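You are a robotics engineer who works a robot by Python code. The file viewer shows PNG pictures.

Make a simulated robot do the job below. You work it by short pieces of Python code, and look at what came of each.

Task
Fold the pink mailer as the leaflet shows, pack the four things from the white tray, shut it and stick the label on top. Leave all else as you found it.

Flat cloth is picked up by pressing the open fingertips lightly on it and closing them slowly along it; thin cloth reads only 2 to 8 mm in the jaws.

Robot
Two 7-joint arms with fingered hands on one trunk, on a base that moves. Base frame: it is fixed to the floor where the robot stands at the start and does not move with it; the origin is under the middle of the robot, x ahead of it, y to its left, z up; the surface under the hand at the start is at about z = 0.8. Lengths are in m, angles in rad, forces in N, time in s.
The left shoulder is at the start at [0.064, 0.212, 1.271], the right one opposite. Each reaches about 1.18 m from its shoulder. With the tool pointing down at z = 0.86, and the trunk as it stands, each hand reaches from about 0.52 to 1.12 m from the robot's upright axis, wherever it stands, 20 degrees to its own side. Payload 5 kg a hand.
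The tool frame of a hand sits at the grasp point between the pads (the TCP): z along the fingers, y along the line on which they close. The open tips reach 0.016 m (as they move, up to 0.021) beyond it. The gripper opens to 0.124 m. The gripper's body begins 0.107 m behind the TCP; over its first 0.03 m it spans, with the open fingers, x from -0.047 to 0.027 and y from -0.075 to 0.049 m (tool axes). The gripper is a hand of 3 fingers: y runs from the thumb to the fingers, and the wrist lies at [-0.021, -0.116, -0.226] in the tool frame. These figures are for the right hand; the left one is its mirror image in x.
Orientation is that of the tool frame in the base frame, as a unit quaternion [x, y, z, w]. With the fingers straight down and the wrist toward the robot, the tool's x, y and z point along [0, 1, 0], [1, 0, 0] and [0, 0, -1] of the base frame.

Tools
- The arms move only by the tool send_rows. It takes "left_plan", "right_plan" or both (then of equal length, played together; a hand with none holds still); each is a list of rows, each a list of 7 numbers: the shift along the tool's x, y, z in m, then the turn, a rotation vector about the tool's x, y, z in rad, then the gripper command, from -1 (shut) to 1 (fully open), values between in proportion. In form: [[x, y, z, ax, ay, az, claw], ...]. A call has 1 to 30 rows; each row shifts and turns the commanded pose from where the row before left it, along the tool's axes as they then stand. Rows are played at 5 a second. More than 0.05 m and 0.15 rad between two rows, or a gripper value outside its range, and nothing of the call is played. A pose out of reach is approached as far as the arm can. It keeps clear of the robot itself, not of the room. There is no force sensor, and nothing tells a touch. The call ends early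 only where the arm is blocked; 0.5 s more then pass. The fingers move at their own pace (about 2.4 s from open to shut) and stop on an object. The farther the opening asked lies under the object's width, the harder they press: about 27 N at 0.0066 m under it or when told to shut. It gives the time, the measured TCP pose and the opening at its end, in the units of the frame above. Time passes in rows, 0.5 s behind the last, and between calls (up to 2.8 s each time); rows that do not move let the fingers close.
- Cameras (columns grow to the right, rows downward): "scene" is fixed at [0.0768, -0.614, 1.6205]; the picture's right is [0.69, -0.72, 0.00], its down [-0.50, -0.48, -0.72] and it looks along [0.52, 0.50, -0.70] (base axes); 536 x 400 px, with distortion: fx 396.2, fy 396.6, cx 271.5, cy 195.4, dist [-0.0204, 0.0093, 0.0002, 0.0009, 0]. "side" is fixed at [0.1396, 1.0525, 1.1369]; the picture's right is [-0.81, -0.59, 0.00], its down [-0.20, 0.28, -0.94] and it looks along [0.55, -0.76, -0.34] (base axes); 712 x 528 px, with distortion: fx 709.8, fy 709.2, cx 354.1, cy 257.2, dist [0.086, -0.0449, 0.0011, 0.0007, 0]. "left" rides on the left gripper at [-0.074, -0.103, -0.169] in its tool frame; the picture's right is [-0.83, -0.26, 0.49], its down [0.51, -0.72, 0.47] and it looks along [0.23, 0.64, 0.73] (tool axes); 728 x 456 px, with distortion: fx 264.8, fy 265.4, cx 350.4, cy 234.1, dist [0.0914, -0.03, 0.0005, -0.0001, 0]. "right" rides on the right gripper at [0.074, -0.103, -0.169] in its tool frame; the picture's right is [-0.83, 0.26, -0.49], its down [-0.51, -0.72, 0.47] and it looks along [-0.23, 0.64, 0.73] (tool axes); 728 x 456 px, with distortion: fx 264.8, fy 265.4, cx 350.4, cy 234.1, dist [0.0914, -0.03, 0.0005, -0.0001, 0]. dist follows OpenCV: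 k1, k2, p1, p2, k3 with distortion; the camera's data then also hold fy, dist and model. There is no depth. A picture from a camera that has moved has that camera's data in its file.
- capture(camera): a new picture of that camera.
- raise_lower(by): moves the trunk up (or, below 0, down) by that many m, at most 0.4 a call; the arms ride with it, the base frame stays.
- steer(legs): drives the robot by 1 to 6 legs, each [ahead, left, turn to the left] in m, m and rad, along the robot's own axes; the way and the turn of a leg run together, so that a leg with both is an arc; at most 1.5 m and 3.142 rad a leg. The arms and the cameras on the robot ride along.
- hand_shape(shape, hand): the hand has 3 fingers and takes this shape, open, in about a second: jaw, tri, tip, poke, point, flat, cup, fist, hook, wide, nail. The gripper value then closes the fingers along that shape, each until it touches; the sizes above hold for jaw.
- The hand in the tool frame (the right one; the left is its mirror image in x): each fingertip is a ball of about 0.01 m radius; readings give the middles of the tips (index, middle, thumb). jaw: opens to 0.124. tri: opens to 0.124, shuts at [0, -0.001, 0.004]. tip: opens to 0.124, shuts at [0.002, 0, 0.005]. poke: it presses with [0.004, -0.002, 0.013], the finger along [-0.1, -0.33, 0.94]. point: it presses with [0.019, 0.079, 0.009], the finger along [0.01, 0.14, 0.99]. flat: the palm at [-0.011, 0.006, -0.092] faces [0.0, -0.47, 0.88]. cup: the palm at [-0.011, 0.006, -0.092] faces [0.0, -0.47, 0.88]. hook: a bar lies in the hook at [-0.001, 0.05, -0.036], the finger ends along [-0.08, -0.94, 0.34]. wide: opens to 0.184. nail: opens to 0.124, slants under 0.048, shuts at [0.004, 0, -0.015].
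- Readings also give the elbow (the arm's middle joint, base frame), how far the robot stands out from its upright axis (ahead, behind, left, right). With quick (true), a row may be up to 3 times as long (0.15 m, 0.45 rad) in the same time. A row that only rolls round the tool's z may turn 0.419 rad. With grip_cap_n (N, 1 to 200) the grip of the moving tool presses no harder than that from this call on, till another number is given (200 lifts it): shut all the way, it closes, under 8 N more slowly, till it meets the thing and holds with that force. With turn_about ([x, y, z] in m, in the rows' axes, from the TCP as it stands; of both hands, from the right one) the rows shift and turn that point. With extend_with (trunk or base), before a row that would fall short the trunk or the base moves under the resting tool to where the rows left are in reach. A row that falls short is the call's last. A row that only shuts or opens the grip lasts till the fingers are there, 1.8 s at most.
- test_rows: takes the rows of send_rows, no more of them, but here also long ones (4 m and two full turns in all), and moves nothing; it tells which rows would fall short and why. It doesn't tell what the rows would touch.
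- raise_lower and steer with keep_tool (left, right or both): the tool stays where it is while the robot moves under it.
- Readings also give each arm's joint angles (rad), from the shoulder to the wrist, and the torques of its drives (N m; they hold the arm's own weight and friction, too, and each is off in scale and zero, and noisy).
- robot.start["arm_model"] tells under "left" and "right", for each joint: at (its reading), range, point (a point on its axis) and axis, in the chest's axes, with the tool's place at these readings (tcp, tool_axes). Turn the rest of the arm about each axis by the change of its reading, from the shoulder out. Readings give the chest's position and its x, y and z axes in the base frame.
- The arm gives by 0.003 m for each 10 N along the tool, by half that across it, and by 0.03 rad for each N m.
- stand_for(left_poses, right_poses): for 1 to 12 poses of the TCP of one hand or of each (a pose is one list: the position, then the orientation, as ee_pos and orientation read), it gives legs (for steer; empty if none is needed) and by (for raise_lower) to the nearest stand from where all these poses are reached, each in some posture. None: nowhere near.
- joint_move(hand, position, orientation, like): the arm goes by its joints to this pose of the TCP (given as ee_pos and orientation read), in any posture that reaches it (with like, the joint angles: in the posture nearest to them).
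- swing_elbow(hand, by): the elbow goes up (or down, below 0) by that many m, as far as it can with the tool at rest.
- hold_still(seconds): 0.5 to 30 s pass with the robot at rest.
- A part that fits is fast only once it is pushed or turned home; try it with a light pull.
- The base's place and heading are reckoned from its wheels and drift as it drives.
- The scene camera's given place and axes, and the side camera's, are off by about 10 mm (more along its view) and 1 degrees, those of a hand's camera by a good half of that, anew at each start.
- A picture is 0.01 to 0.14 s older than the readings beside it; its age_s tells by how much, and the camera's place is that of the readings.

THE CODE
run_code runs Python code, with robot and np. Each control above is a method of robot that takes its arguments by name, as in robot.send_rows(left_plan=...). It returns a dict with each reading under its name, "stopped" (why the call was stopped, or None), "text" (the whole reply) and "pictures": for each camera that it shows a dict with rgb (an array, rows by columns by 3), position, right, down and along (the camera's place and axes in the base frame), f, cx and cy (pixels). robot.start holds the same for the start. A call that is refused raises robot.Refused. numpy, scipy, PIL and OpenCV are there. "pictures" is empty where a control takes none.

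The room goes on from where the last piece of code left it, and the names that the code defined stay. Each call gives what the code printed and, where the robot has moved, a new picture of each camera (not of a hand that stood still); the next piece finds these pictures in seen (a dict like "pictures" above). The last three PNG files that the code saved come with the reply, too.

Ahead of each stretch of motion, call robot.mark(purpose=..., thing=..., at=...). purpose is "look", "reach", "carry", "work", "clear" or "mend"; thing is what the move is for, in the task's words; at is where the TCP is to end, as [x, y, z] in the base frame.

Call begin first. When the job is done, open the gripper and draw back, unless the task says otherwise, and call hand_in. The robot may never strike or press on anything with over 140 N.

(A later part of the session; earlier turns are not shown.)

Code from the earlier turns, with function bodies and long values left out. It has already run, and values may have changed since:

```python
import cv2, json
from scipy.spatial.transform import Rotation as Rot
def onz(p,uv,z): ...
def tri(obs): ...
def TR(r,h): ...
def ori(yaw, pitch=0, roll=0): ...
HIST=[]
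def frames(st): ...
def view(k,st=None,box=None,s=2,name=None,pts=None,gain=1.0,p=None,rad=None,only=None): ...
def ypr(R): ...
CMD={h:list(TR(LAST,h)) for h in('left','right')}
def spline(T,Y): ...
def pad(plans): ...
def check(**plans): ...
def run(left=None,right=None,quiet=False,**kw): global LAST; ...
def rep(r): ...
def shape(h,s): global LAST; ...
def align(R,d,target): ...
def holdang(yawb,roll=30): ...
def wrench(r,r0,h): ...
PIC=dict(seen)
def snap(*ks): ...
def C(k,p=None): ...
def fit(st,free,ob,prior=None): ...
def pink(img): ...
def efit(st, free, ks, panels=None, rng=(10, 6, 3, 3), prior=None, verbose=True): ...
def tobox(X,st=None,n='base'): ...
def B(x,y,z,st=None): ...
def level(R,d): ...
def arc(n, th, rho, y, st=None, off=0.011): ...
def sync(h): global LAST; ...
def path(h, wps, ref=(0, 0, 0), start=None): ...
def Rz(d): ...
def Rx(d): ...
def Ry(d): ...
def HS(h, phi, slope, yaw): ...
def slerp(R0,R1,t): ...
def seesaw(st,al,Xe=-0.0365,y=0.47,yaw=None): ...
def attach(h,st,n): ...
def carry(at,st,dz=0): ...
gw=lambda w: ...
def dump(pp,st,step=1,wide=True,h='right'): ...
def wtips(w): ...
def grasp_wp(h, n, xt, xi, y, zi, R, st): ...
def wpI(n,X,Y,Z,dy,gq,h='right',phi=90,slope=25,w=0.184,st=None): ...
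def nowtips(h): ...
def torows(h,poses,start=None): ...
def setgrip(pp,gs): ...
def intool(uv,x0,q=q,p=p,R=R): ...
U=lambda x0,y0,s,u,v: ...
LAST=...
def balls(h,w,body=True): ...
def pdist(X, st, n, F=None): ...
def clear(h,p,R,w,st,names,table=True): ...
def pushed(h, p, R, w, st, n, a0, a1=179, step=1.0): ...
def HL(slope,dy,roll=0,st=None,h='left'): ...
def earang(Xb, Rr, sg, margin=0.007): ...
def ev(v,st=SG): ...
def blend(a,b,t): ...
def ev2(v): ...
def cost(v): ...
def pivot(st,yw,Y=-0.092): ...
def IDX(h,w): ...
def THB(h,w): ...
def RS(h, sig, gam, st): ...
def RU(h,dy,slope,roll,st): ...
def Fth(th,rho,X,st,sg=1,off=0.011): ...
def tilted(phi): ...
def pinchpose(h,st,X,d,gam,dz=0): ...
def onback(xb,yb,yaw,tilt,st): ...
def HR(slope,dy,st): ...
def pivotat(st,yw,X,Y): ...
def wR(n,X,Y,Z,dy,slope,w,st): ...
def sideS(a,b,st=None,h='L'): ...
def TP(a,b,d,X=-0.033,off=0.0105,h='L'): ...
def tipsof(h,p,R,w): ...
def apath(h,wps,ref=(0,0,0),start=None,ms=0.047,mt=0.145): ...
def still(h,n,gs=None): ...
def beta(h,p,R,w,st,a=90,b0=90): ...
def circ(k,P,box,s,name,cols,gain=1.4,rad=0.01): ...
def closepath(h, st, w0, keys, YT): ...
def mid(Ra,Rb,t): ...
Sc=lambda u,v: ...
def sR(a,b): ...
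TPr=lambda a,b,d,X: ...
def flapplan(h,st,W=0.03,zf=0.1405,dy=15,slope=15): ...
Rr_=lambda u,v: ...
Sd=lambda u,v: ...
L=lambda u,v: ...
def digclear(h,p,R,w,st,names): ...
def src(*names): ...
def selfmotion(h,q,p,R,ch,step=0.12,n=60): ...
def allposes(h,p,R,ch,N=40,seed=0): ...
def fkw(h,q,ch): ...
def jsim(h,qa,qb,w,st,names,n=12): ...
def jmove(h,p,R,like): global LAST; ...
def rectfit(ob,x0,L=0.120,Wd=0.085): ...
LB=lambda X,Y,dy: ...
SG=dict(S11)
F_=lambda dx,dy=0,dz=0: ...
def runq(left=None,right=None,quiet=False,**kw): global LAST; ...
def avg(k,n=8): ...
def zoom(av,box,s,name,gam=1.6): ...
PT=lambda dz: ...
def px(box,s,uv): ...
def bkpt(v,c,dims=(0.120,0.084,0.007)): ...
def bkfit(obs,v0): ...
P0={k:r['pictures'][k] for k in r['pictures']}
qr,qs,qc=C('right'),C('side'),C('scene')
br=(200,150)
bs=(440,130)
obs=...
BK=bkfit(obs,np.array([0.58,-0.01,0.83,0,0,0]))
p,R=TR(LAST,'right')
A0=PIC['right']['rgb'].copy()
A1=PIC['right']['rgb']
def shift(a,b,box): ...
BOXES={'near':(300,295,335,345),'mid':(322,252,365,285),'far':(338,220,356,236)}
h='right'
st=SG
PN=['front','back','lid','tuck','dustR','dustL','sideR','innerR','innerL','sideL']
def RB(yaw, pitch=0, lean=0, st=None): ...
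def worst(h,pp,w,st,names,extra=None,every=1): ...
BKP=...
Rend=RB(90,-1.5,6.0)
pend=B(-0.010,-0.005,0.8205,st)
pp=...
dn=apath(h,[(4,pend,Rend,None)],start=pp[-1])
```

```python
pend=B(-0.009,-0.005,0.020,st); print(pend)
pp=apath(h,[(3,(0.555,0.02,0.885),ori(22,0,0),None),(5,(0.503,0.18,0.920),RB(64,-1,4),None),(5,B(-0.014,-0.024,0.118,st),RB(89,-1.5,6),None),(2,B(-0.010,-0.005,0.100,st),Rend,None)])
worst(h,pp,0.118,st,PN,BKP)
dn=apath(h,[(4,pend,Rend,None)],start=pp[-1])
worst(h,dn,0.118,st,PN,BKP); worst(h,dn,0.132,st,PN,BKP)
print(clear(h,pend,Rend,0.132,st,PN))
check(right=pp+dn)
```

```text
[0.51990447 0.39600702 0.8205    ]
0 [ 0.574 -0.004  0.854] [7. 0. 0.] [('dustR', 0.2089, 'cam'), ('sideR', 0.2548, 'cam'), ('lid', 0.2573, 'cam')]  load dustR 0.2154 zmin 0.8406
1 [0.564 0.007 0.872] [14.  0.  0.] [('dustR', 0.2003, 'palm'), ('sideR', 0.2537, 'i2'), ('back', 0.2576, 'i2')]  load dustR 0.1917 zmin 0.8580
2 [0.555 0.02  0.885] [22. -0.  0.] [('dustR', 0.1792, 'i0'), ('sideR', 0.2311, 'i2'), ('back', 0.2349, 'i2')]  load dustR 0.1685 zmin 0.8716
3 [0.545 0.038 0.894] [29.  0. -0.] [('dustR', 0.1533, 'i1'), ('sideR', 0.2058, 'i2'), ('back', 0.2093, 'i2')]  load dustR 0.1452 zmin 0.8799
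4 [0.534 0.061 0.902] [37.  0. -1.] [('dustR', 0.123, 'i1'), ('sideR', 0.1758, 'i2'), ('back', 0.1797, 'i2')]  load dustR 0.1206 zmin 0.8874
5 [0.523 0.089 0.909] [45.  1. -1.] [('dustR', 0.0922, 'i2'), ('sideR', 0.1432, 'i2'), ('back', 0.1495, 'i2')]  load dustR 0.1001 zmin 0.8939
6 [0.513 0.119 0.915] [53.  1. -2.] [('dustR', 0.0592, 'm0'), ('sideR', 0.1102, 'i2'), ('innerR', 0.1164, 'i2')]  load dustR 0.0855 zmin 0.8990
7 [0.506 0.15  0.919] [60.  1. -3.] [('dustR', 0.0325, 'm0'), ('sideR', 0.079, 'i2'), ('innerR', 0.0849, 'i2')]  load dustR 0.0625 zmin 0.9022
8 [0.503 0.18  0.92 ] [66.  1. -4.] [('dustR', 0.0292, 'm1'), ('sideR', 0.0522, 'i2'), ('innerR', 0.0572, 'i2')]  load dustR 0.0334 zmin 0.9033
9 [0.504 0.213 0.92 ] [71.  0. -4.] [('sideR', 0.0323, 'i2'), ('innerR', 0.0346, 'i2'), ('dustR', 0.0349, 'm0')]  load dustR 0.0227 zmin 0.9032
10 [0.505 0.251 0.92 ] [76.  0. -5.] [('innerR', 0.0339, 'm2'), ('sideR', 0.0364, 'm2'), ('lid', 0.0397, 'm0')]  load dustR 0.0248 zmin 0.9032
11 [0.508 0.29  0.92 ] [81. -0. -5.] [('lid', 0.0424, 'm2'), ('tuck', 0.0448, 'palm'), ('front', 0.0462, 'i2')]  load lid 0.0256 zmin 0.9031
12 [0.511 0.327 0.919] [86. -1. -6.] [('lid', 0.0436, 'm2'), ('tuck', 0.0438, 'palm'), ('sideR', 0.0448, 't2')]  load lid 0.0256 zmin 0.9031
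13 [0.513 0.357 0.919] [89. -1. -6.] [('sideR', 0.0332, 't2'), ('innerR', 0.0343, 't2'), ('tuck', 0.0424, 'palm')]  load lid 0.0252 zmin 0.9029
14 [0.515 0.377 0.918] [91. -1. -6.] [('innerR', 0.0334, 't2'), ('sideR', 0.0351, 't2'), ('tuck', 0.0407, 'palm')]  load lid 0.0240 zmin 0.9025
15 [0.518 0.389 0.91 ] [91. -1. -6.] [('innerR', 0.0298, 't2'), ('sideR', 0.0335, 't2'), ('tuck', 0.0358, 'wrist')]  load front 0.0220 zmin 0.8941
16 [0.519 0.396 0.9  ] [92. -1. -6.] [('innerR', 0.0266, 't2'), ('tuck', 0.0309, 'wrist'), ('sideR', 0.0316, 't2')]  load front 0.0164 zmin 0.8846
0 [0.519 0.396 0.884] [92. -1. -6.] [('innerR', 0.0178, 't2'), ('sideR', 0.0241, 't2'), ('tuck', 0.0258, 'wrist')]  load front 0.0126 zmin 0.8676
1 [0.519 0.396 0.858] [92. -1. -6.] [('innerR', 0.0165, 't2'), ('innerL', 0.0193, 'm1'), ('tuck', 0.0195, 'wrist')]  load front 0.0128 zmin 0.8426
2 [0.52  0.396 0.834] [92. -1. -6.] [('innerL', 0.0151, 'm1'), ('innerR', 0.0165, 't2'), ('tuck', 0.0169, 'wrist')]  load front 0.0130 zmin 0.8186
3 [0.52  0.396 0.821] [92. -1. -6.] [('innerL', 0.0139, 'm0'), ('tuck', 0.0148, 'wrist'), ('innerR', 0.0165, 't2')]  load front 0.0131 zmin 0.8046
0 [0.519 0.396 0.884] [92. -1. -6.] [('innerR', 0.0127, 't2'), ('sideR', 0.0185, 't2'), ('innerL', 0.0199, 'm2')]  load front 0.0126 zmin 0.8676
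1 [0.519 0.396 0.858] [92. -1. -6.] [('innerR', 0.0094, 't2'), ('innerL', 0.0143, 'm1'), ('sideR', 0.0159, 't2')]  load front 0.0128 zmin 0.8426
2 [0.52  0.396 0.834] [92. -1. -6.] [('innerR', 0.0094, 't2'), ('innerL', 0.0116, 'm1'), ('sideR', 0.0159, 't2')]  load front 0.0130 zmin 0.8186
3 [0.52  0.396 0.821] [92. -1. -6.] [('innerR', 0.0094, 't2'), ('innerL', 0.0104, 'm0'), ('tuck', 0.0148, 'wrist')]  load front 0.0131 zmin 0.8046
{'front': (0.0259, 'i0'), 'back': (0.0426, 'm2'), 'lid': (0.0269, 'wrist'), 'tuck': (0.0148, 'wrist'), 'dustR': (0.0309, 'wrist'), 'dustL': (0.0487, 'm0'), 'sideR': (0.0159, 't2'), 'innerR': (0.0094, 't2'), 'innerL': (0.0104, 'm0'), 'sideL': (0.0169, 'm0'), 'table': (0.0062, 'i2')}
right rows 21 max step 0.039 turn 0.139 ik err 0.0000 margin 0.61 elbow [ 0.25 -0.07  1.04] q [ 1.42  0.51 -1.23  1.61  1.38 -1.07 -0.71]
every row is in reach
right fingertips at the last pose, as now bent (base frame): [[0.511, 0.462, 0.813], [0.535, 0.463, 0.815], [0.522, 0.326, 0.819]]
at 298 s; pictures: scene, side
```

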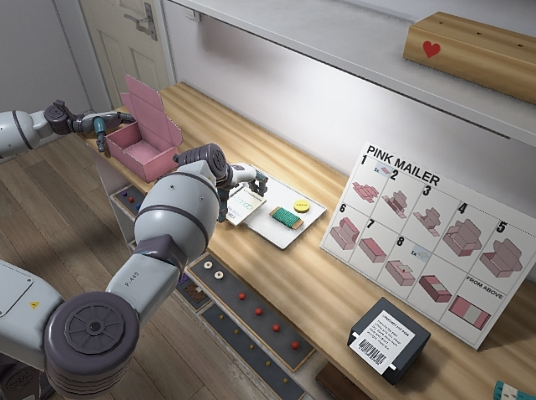

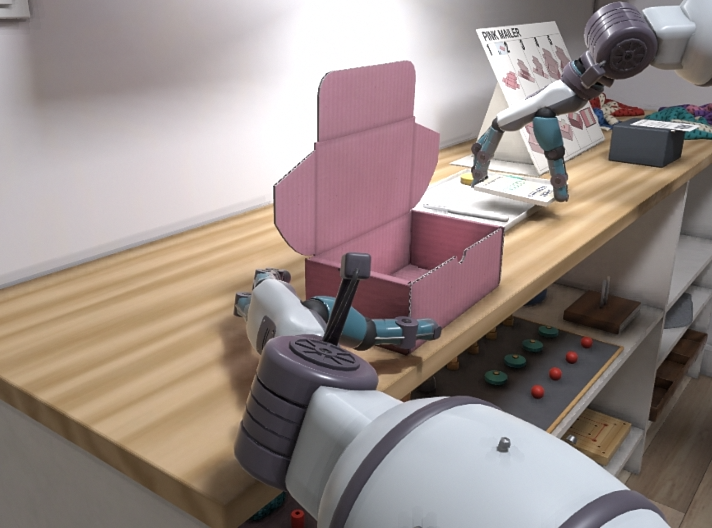

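```python
pp=apath(h,[(3,(0.555,0.02,0.885),ori(22,0,0),None),(5,(0.503,0.18,0.920),RB(64,-1,4),None),(5,B(-0.014,-0.024,0.118,st),RB(89,-1.5,6),None),(2,B(-0.010,-0.0055,0.098,st),Rend,None),(2,B(-0.009,-0.005,0.055,st),Rend,None),(3,pend,Rend,None)])
worst(h,pp[-9:],0.118,st,PN,BKP)
robot.mark(purpose='carry',thing='booklet',at=[float(v) for v in pend])
r=run(right=pp)
snap()
print({k:shift(A1,PIC['right']['rgb'],b).tolist() for k,b in BOXES.items()})
view('right',st=SG,s=2,name='a.png',gain=1.3)
view('side',st=SG,box=(250,0,600,380),s=3,name='b.png')
view('left',st=SG,s=2,name='c.png',gain=1.3)
```

```text
0 [0.513 0.357 0.919] [89. -1. -6.] [('sideR', 0.0331, 't2'), ('innerR', 0.0343, 't2'), ('tuck', 0.0424, 'palm')]  load lid 0.0252 zmin 0.9029
1 [0.515 0.377 0.918] [91. -1. -6.] [('innerR', 0.0334, 't2'), ('sideR', 0.0351, 't2'), ('tuck', 0.0407, 'palm')]  load lid 0.0240 zmin 0.9025
2 [0.517 0.389 0.912] [91. -1. -6.] [('innerR', 0.0315, 't2'), ('sideR', 0.035, 't2'), ('tuck', 0.0363, 'wrist')]  load lid 0.0226 zmin 0.8959
3 [0.519 0.395 0.898] [92. -1. -6.] [('innerR', 0.0249, 't2'), ('sideR', 0.03, 't2'), ('tuck', 0.0302, 'wrist')]  load front 0.0153 zmin 0.8826
4 [0.52  0.396 0.877] [92. -1. -6.] [('innerR', 0.0165, 't2'), ('sideR', 0.0229, 't2'), ('innerL', 0.0243, 'm2')]  load front 0.0130 zmin 0.8616
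5 [0.52  0.396 0.856] [92. -1. -6.] [('innerR', 0.0165, 't2'), ('tuck', 0.0185, 'wrist'), ('innerL', 0.0187, 'm1')]  load front 0.0132 zmin 0.8396
6 [0.52  0.396 0.84 ] [92. -1. -6.] [('innerL', 0.0161, 'm1'), ('innerR', 0.0165, 't2'), ('tuck', 0.0176, 'wrist')]  load front 0.0132 zmin 0.8245
7 [0.52  0.396 0.828] [92. -1. -6.] [('innerL', 0.014, 'm0'), ('tuck', 0.0158, 'wrist'), ('innerR', 0.0165, 't2')]  load front 0.0131 zmin 0.8119
8 [0.52  0.396 0.82 ] [92. -1. -6.] [('innerL', 0.0139, 'm0'), ('tuck', 0.0148, 'wrist'), ('innerR', 0.0165, 't2')]  load front 0.0131 zmin 0.8046
t 302.8 chest [-0.1336, 0.3471, 1.2791]
left wide pos [0.5314 0.5051 0.8345] ypr [  1.2   0.2 -75.9] dev mm [-0.1  0.2 -0.5] deg [ 0.14 -0.05 -0.12] w 0.1599
   tips [[-0.009, 0.0892, -0.0079], [0.0158, 0.0901, -0.0066], [0.0011, -0.0911, -0.009]] world [[0.6204, 0.5127, 0.8452], [0.6212, 0.5175, 0.8209], [0.4401, 0.5119, 0.8355]]
   q [0.579, 0.628, -0.307, 1.632, 1.848, -0.634, 0.162] tau [24.66, 23.57, 12.56, 14.3, 1.26, 0.71, -0.18] elbow [-0.0152, 0.8309, 0.8886]
right wide pos [0.5192 0.3956 0.8207] ypr [91.3 -1.3 -5.8] dev mm [-0.7 -0.4  0.2] deg [ 0.17  0.17 -0.29] w 0.1128
   tips [[0.0079, 0.0664, 0.0045], [-0.0161, 0.0657, 0.0055], [0.0002, -0.0692, 0.0029]] world [[0.5104, 0.4617, 0.8139], [0.5344, 0.4615, 0.8153], [0.5207, 0.3264, 0.8194]]
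   q [1.414, 0.506, -1.222, 1.606, 1.372, -1.063, -0.705] tau [39.6, -2.05, 12.29, 8.93, 0.89, 1.43, -0.31] elbow [0.2527, -0.0677, 1.045]
Traceback (most recent call last):
  File "code217", line 6, in <module>
    print({k:shift(A1,PIC['right']['rgb'],b).tolist() for k,b in BOXES.items()})
             ~~~~~^^^^^^^^^^^^^^^^^^^^^^^^^^
  File "code213", line 14, in shift
    _,W=cv2.findTransformECC(ga[y0:y1,x0:x1],gb,W,cv2.MOTION_TRANSLATION,(3,100,1e-6),None,3); return np.round(W[:,2]-[x0,y0],2)
        ~~~~~~~~~~~~~~~~~~~~^^^^^^^^^^^^^^^^^^^^^^^^^^^^^^^^^^^^^^^^^^^^^^^^^^^^^^^^^^^^^^^^^
cv2.error: OpenCV(4.12.0) /io/opencv/modules/video/src/ecc.cpp:589: error: (-7:Iterations do not converge) The algorithm stopped before its convergence. The correlation is going to be minimized. Images may be uncorrelated or non-overlapped in function 'findTransformECC'
at 303 s; pictures: scene, right, side
```

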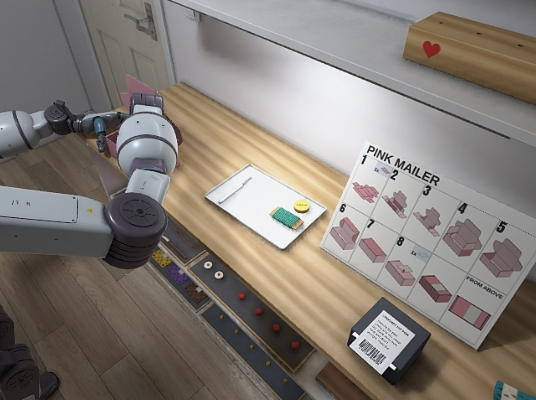

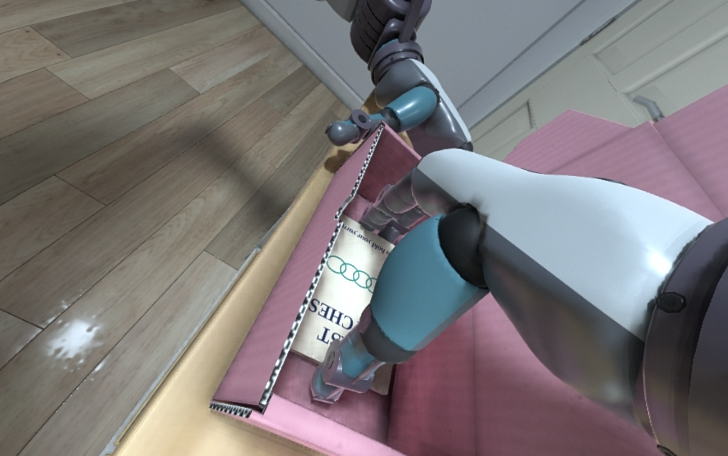

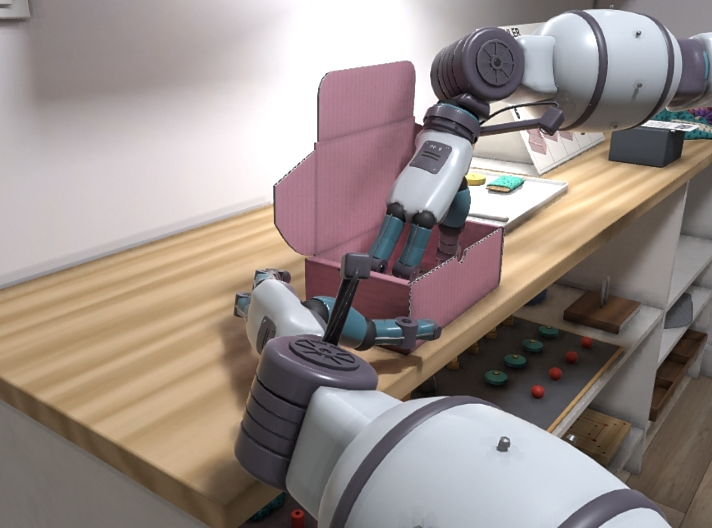

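```python
a=avg('scene',4); zoom(a,(195,135,395,265),7,'a.png',gam=1.0)
a=avg('side',4); zoom(a,(440,140,600,230),8,'b.png',gam=1.0)
view('right',p=P0['right'],box=(160,100,400,330),s=5,name='c.png')
qs,qc=C('side'),C('scene')
print(tri([(qc,(364,141)),(qs,(476,28))]),tri([(qc,(320,247)),(qs,(540,174))]))
```

```text
Traceback (most recent call last):
  File "code218", line 3, in <module>
    view('right',p=P0['right'],box=(160,100,400,330),s=5,name='c.png')
                   ~~^^^^^^^^^
KeyError: 'right'
at 303 s; pictures: a.png, b.png
```

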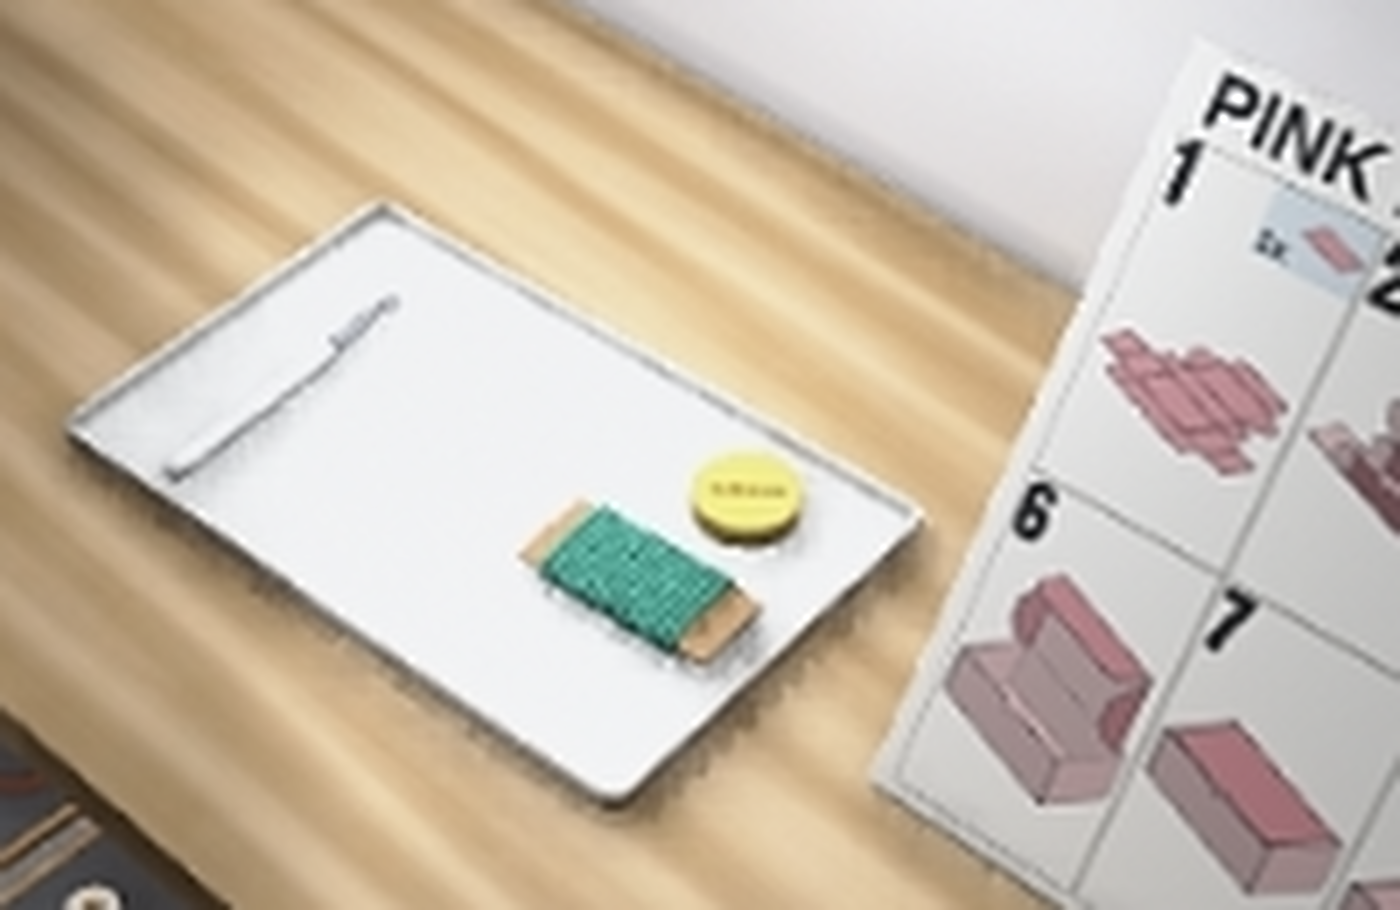

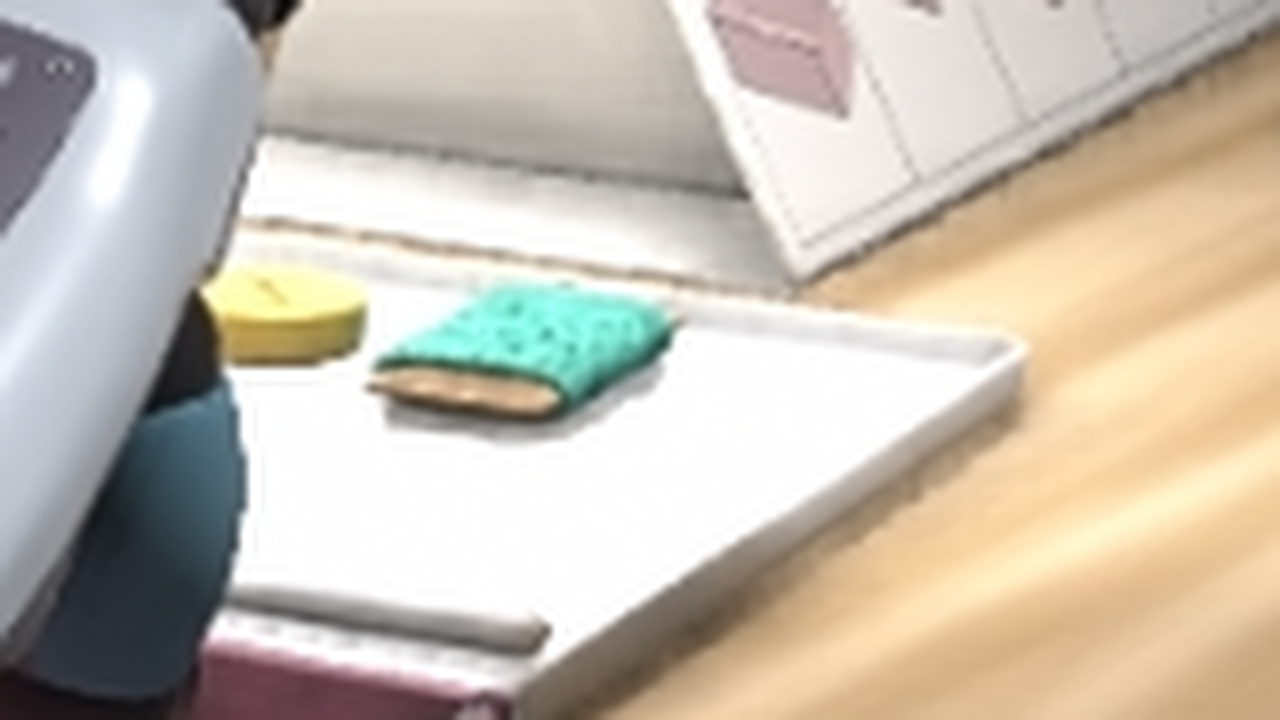

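```python
qs,qc=C('side'),C('scene'); bc=(195,135); bs=(440,140)
print('leaflet top',tri([(qc,px(bc,7,(1195,38))),(qs,(476,28))]),'bottom',tri([(qc,px(bc,7,(872,780))),(qs,px(bs,8,(800,280)))]))
print('tray',np.round(onz(qc,[px(bc,7,u) for u in [(68,428),(385,200),(927,517),(612,800)]],0.8125),4))
print('tin',tri([(qc,px(bc,7,(748,489))),(qs,px(bs,8,(268,292)))]), onz(qc,px(bc,7,(748,489)),0.8155))
print('tin l/r',onz(qc,[px(bc,7,u) for u in [(691,490),(805,490),(748,450),(748,527)]],0.8155))
print('card',tri([(qc,px(bc,7,(581,497))),(qs,px(bs,8,(366,386)))]),tri([(qc,px(bc,7,(518,553))),(qs,px(bs,8,(548,415)))]),tri([(qc,px(bc,7,(704,662))),(qs,px(bs,8,(685,316)))]))
print('card',np.round(onz(qc,[px(bc,7,u) for u in [(581,497),(518,553),(704,662),(766,606)]],0.811),4))
print('hook',np.round(onz(qc,[px(bc,7,u) for u in [(166,472),(334,343),(397,299)]],0.8088),4))
hk=np.array([(222,485),(398,172),(444,80)])
print('hook right cam',np.round(onz(qr,[px((200,150),4,u) for u in hk],0.8088),4))
print('tray right cam',np.round(onz(qr,[(178,246),(288,123),(491,405)],0.8125),4))
```

```text
leaflet top (array([ 0.79047782, -0.2401437 ,  1.06454405]), [0.5443873244534281, 0.6872718657252535]) bottom (array([ 0.64055257, -0.24611141,  0.80403733]), [0.06450318392350503, 0.089202906267491])
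tray [[ 0.5487  0.1145  0.8125]
 [ 0.7457  0.1266  0.8125]
 [ 0.7567 -0.1802  0.8125]
 [ 0.5614 -0.1863  0.8125]]
tin (array([ 0.71622495, -0.11888241,  0.81566697]), [0.008363493057944833, 0.013055559917005612]) [[ 0.71638603 -0.11876563  0.8155    ]]
tin l/r [[ 0.69986847 -0.10222762  0.8155    ]
 [ 0.73202462 -0.13605352  0.8155    ]
 [ 0.73369635 -0.10384822  0.8155    ]
 [ 0.69998773 -0.13289746  0.8155    ]]
card (array([ 0.66770513, -0.07033298,  0.8120218 ]), [0.20043020972867043, 0.32970531360043487]) (array([ 0.62693223, -0.07361074,  0.81163735]), [0.3641970455000682, 0.5989898285358831]) (array([ 0.63550177, -0.16617792,  0.81241308]), [0.03400639927654193, 0.05080345087897927])
card [[ 0.6691 -0.0693  0.811 ]
 [ 0.6286 -0.0726  0.811 ]
 [ 0.6366 -0.1653  0.811 ]
 [ 0.6755 -0.1637  0.811 ]]
hook [[0.5622 0.0675 0.8088]
 [0.6652 0.0752 0.8088]
 [0.7044 0.0761 0.8088]]
hook right cam [[0.5635 0.0643 0.8088]
 [0.6607 0.0706 0.8088]
 [0.7001 0.0743 0.8088]]
tray right cam [[ 0.5511  0.1164  0.8125]
 [ 0.7401  0.1239  0.8125]
 [ 0.5627 -0.1867  0.8125]]
at 303 s; pictures: none, as the robot has not moved
```

```python
h='right'
def RW(yaw,pitch=0,lean=0): return Rot.from_euler('y',-lean,degrees=True).as_matrix()@ori(yaw,pitch,0)
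LA,LB_=np.array([0.6406,-0.246,0.804]),np.array([0.7905,-0.240,1.0645])
def leafd(h,p,R,w):
    Pb,Rr,N=balls(h,w); X=p+Pb@R.T; u=(LB_-LA); L=np.linalg.norm(u); u/=L
    t=np.clip((X-LA)@u,0,L); Q=LA+t[:,None]*u; Q[:,1]=np.clip(X[:,1],-0.67,Q[:,1]); d=np.linalg.norm(X-Q,axis=1)-Rr; i=d.argmin(); return round(float(d[i]),3),str(N[i])
TIN=np.array([0.7163,-0.1188,0.8156])
Rt=RW(84,0,8)
pt_=np.array([TIN[0],TIN[1],0.8200])-np.r_[(Rt@[-0.0018,0.001,0.0045])[:2],0]
print(pt_,np.round(pt_+wtips(0.058)@Rt.T,4),leafd(h,pt_,Rt,0.058))
p0,R0=CMD[h]
o=[(p0,R0,gw(0.130))]*2
a=apath(h,[(2,B(-0.009,-0.005,0.060,st),R0,gw(0.130)),(2,B(-0.012,-0.015,0.108,st),R0,gw(0.11)),(4,B(-0.010,-0.17,0.125,st),RW(89,0,6),gw(0.075)),(7,(0.675,-0.06,0.895),RW(85,0,8),gw(0.060)),(3,pt_+[-0.003,0,0.028],Rt,gw(0.060))],start=o[-1])
pp=o+a
worst(h,pp[:13],0.13,st,PN)
print([leafd(h,p,R,0.06) for p,R,_ in pp[-6:]])
check(right=pp+[(pt_,Rt,gw(0.06))])
```

```text
[ 0.71379749 -0.11960637  0.82      ] [[ 0.7094 -0.0812  0.8153]
 [ 0.7337 -0.0818  0.8181]
 [ 0.71   -0.1587  0.8174]] (0.021, 'wrist')
0 [0.52  0.396 0.82 ] [92. -1. -6.] [('innerR', 0.0104, 't2'), ('innerL', 0.011, 'm0'), ('tuck', 0.0148, 'wrist')] 
1 [0.52  0.396 0.82 ] [92. -1. -6.] [('innerR', 0.0104, 't2'), ('innerL', 0.011, 'm0'), ('tuck', 0.0148, 'wrist')] 
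2 [0.52  0.396 0.838] [92. -1. -6.] [('innerR', 0.0104, 't2'), ('innerL', 0.0126, 'm1'), ('sideR', 0.0169, 't2')] 
3 [0.52  0.396 0.86 ] [92. -1. -6.] [('innerR', 0.0104, 't2'), ('innerL', 0.0154, 'm1'), ('sideR', 0.0169, 't2')] 
4 [0.519 0.393 0.888] [92. -1. -6.] [('innerR', 0.0134, 't2'), ('sideR', 0.0186, 't2'), ('innerL', 0.0249, 'm2')] 
5 [0.517 0.386 0.908] [92. -1. -6.] [('innerR', 0.0271, 't2'), ('sideR', 0.0295, 't2'), ('tuck', 0.0355, 'wrist')] 
6 [0.517 0.37  0.915] [91. -1. -6.] [('sideR', 0.0312, 't2'), ('innerR', 0.0314, 't2'), ('tuck', 0.0389, 'wrist')] 
7 [0.518 0.342 0.919] [91. -1. -6.] [('tuck', 0.039, 'palm'), ('lid', 0.0416, 'm2'), ('sideR', 0.0424, 't2')] 
8 [0.52  0.306 0.923] [90. -1. -6.] [('tuck', 0.0382, 'palm'), ('lid', 0.0403, 'm2'), ('front', 0.051, 'i2')] 
9 [0.521 0.267 0.925] [90. -0. -6.] [('tuck', 0.0385, 'palm'), ('lid', 0.0387, 'm2'), ('dustR', 0.0499, 'm0')] 
10 [0.524 0.231 0.926] [89.  0. -6.] [('lid', 0.0369, 'm2'), ('dustR', 0.0369, 'm2'), ('innerR', 0.0381, 'i2')] 
11 [0.53  0.196 0.925] [88.  0. -6.] [('dustR', 0.0298, 'm2'), ('lid', 0.0408, 'm1'), ('sideR', 0.0425, 'i2')] 
12 [0.544 0.157 0.923] [88.  0. -6.] [('dustR', 0.0168, 'm2'), ('lid', 0.0613, 'm0'), ('sideR', 0.0664, 'i2')] 
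[(0.166, 'wrist'), (0.132, 'wrist'), (0.104, 'wrist'), (0.077, 'wrist'), (0.052, 'wrist'), (0.036, 'wrist')]
right rows 23 max step 0.047 turn 0.013 ik err 0.0001 margin 0.34 elbow [ 0.28 -0.1   1.13] q [ 1.61  0.56 -0.94  0.37  1.75 -1.43 -1.88]
every row is in reach
right fingertips at the last pose, as now bent (base frame): [[0.713, -0.053, 0.815], [0.737, -0.055, 0.818], [0.707, -0.188, 0.816]]
at 303 s; pictures: scene, side
```

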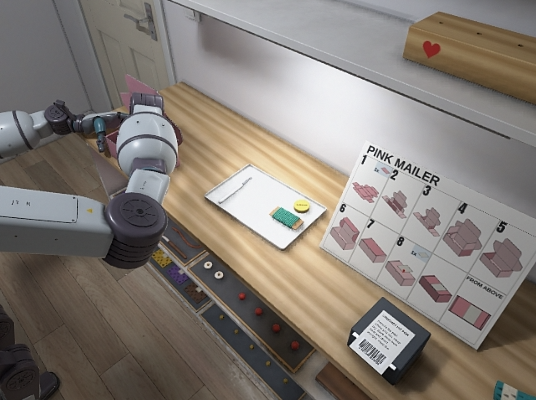

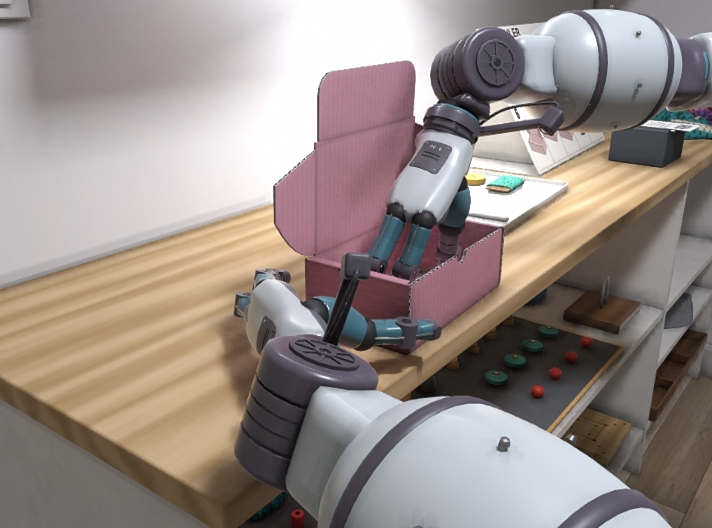

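```python
a1=apath(h,[(2,B(-0.009,-0.005,0.060,st),R0,gw(0.130)),(2,B(-0.012,-0.015,0.108,st),R0,gw(0.11)),(5,B(-0.010,-0.21,0.125,st),RW(89,0,6),gw(0.07)),(7,(0.675,-0.06,0.895),RW(85,0,8),gw(0.060)),(3,pt_+[-0.003,0,0.028],Rt,gw(0.060))],start=o[-1])
pp=o+a1
print(len(pp))
robot.mark(purpose='clear',thing='booklet',at=[float(v) for v in pp[5][0]])
robot.mark(purpose='reach',thing='tin',at=[float(v) for v in pt_])
r=run(right=pp)
snap()
view('right',s=2,name='a.png',gain=1.1,pts=[TIN])
view('side',st=SG,box=(250,0,600,380),s=3,name='b.png')
view('scene',box=(80,60,380,280),s=4,name='c.png')
```

```text
23
t 308.9 chest [-0.1337, 0.3473, 1.2789]
left wide pos [0.5313 0.5052 0.8347] ypr [  1.2   0.2 -75.9] dev mm [-0.2  0.3 -0.3] deg [ 0.14 -0.05 -0.12] w 0.1599
   tips [[-0.009, 0.0892, -0.0079], [0.0158, 0.0901, -0.0066], [0.0011, -0.0911, -0.009]] world [[0.6203, 0.5128, 0.8454], [0.6211, 0.5176, 0.8211], [0.44, 0.512, 0.8357]]
   q [0.579, 0.628, -0.307, 1.634, 1.848, -0.634, 0.162] tau [24.52, 22.78, 12.04, 13.6, 1.25, 0.68, -0.2] elbow [-0.0152, 0.8309, 0.8886]
right wide pos [ 0.7102 -0.1176  0.8483] ypr [84.2  1.1 -7.9] dev mm [-0.6  2.   0.3] deg [0.25 0.06 0.27] w 0.0612
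   tips [[0.0084, 0.0401, 0.0051], [-0.0157, 0.0399, 0.0043], [-0.0006, -0.0411, 0.0036]] world [[0.7066, -0.0768, 0.8429], [0.7302, -0.0795, 0.8469], [0.7072, -0.1585, 0.844]]
   q [1.602, 0.62, -0.949, 0.503, 1.768, -1.443, -1.792] tau [45.38, 6.84, 4.5, 6.04, 1.57, 0.27, -0.46] elbow [0.2649, -0.1232, 1.1341]
at 309 s; pictures: scene, right, side, a.png, b.png, c.png
```

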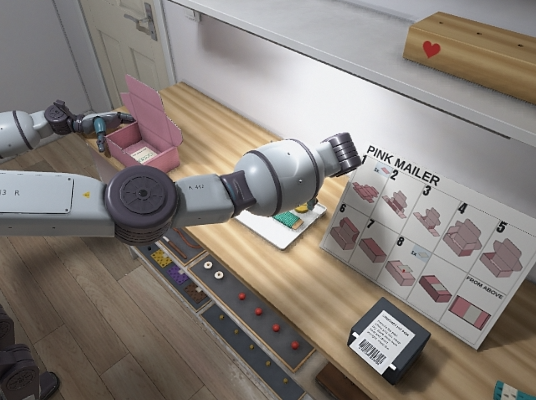

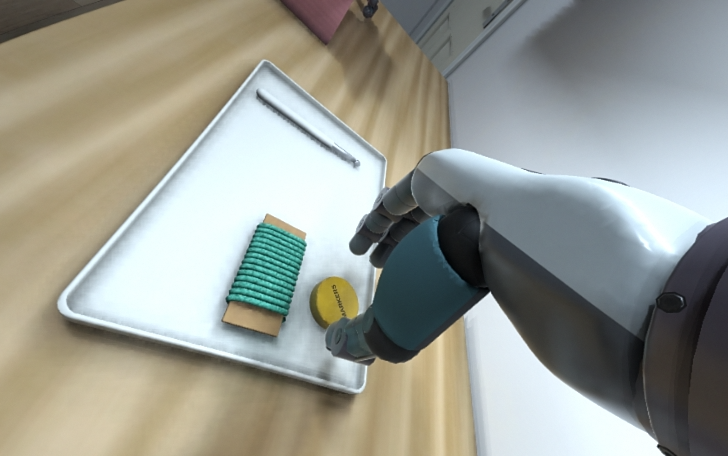

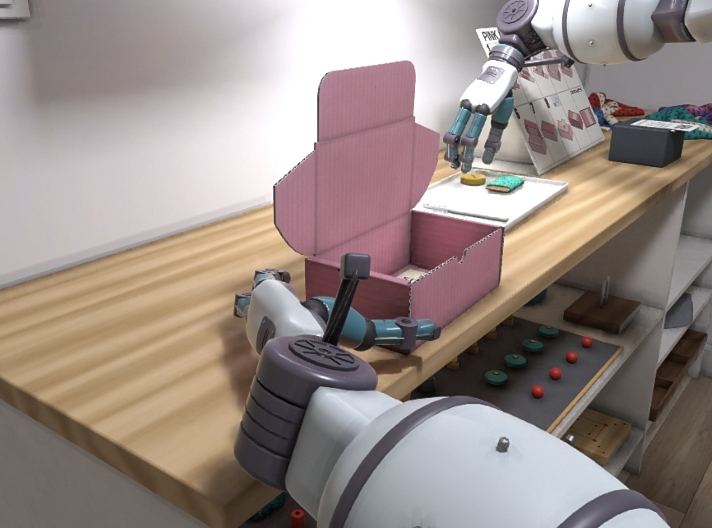

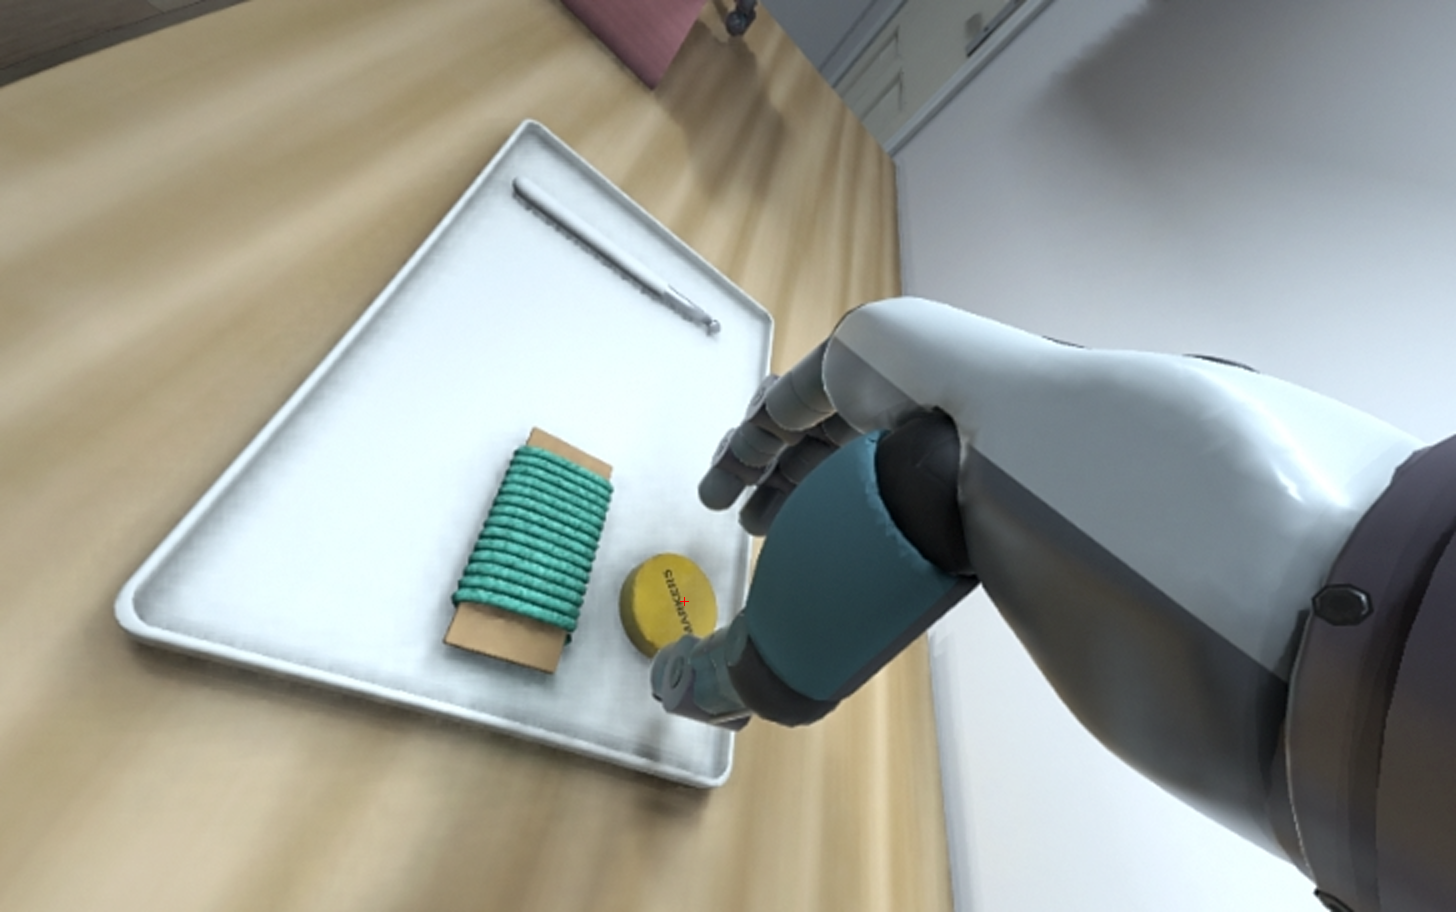

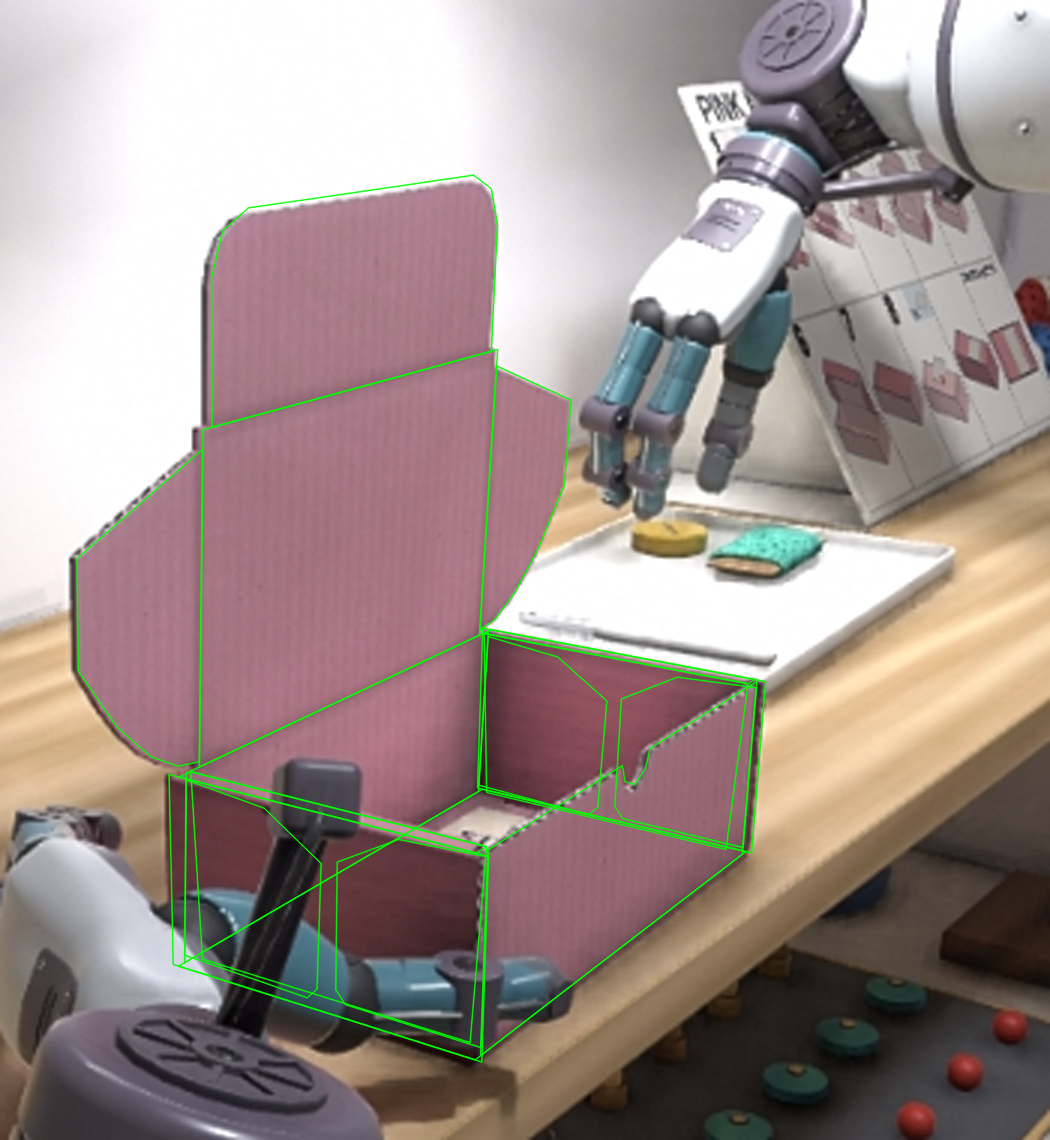

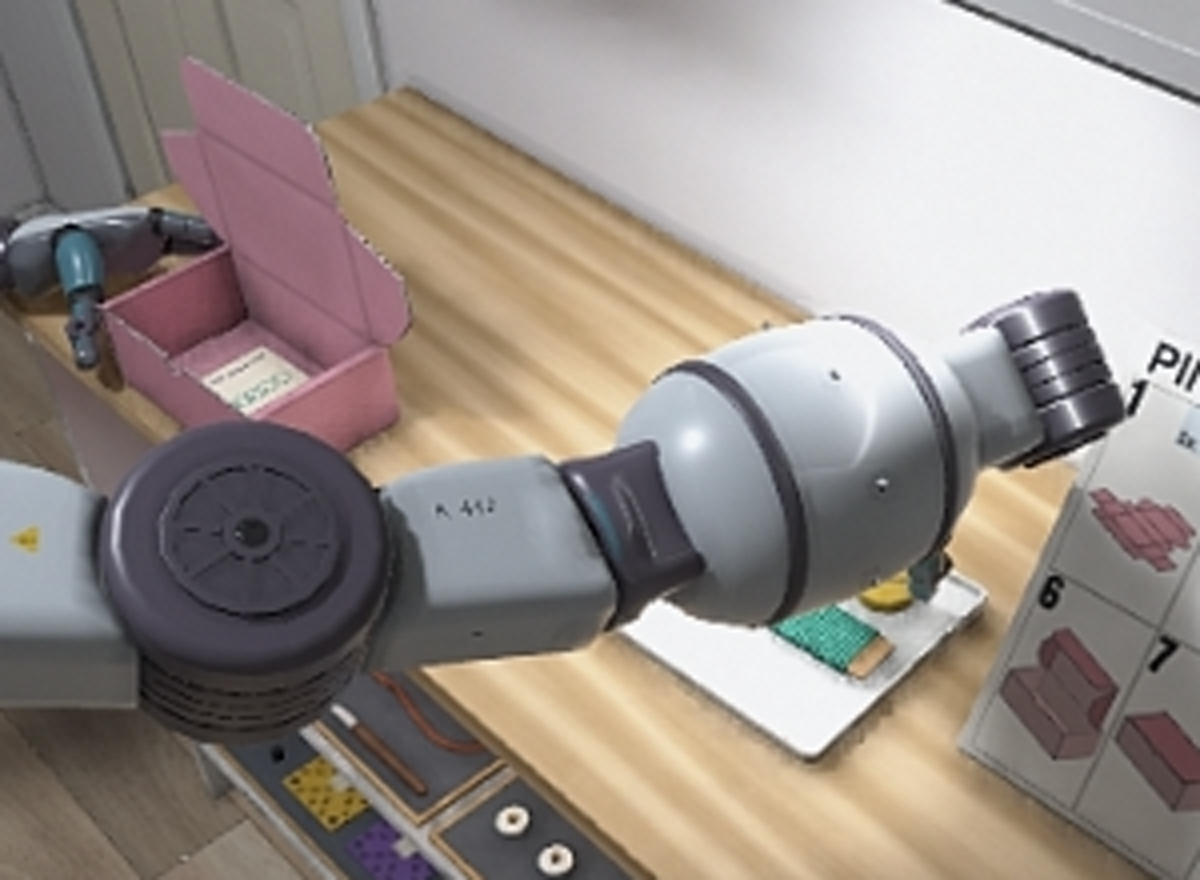

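```python
a=avg('right',4); zoom(a,(205,200,385,400),6,'a.png',gam=1.2)
zoom(a,(240,70,390,180),8,'b.png',gam=0.8)
qr=C('right'); QT=qr; print(qr['position'])
```

```text
[ 0.59955386 -0.21857708  1.00791692]
at 309 s; pictures: a.png, b.png
```

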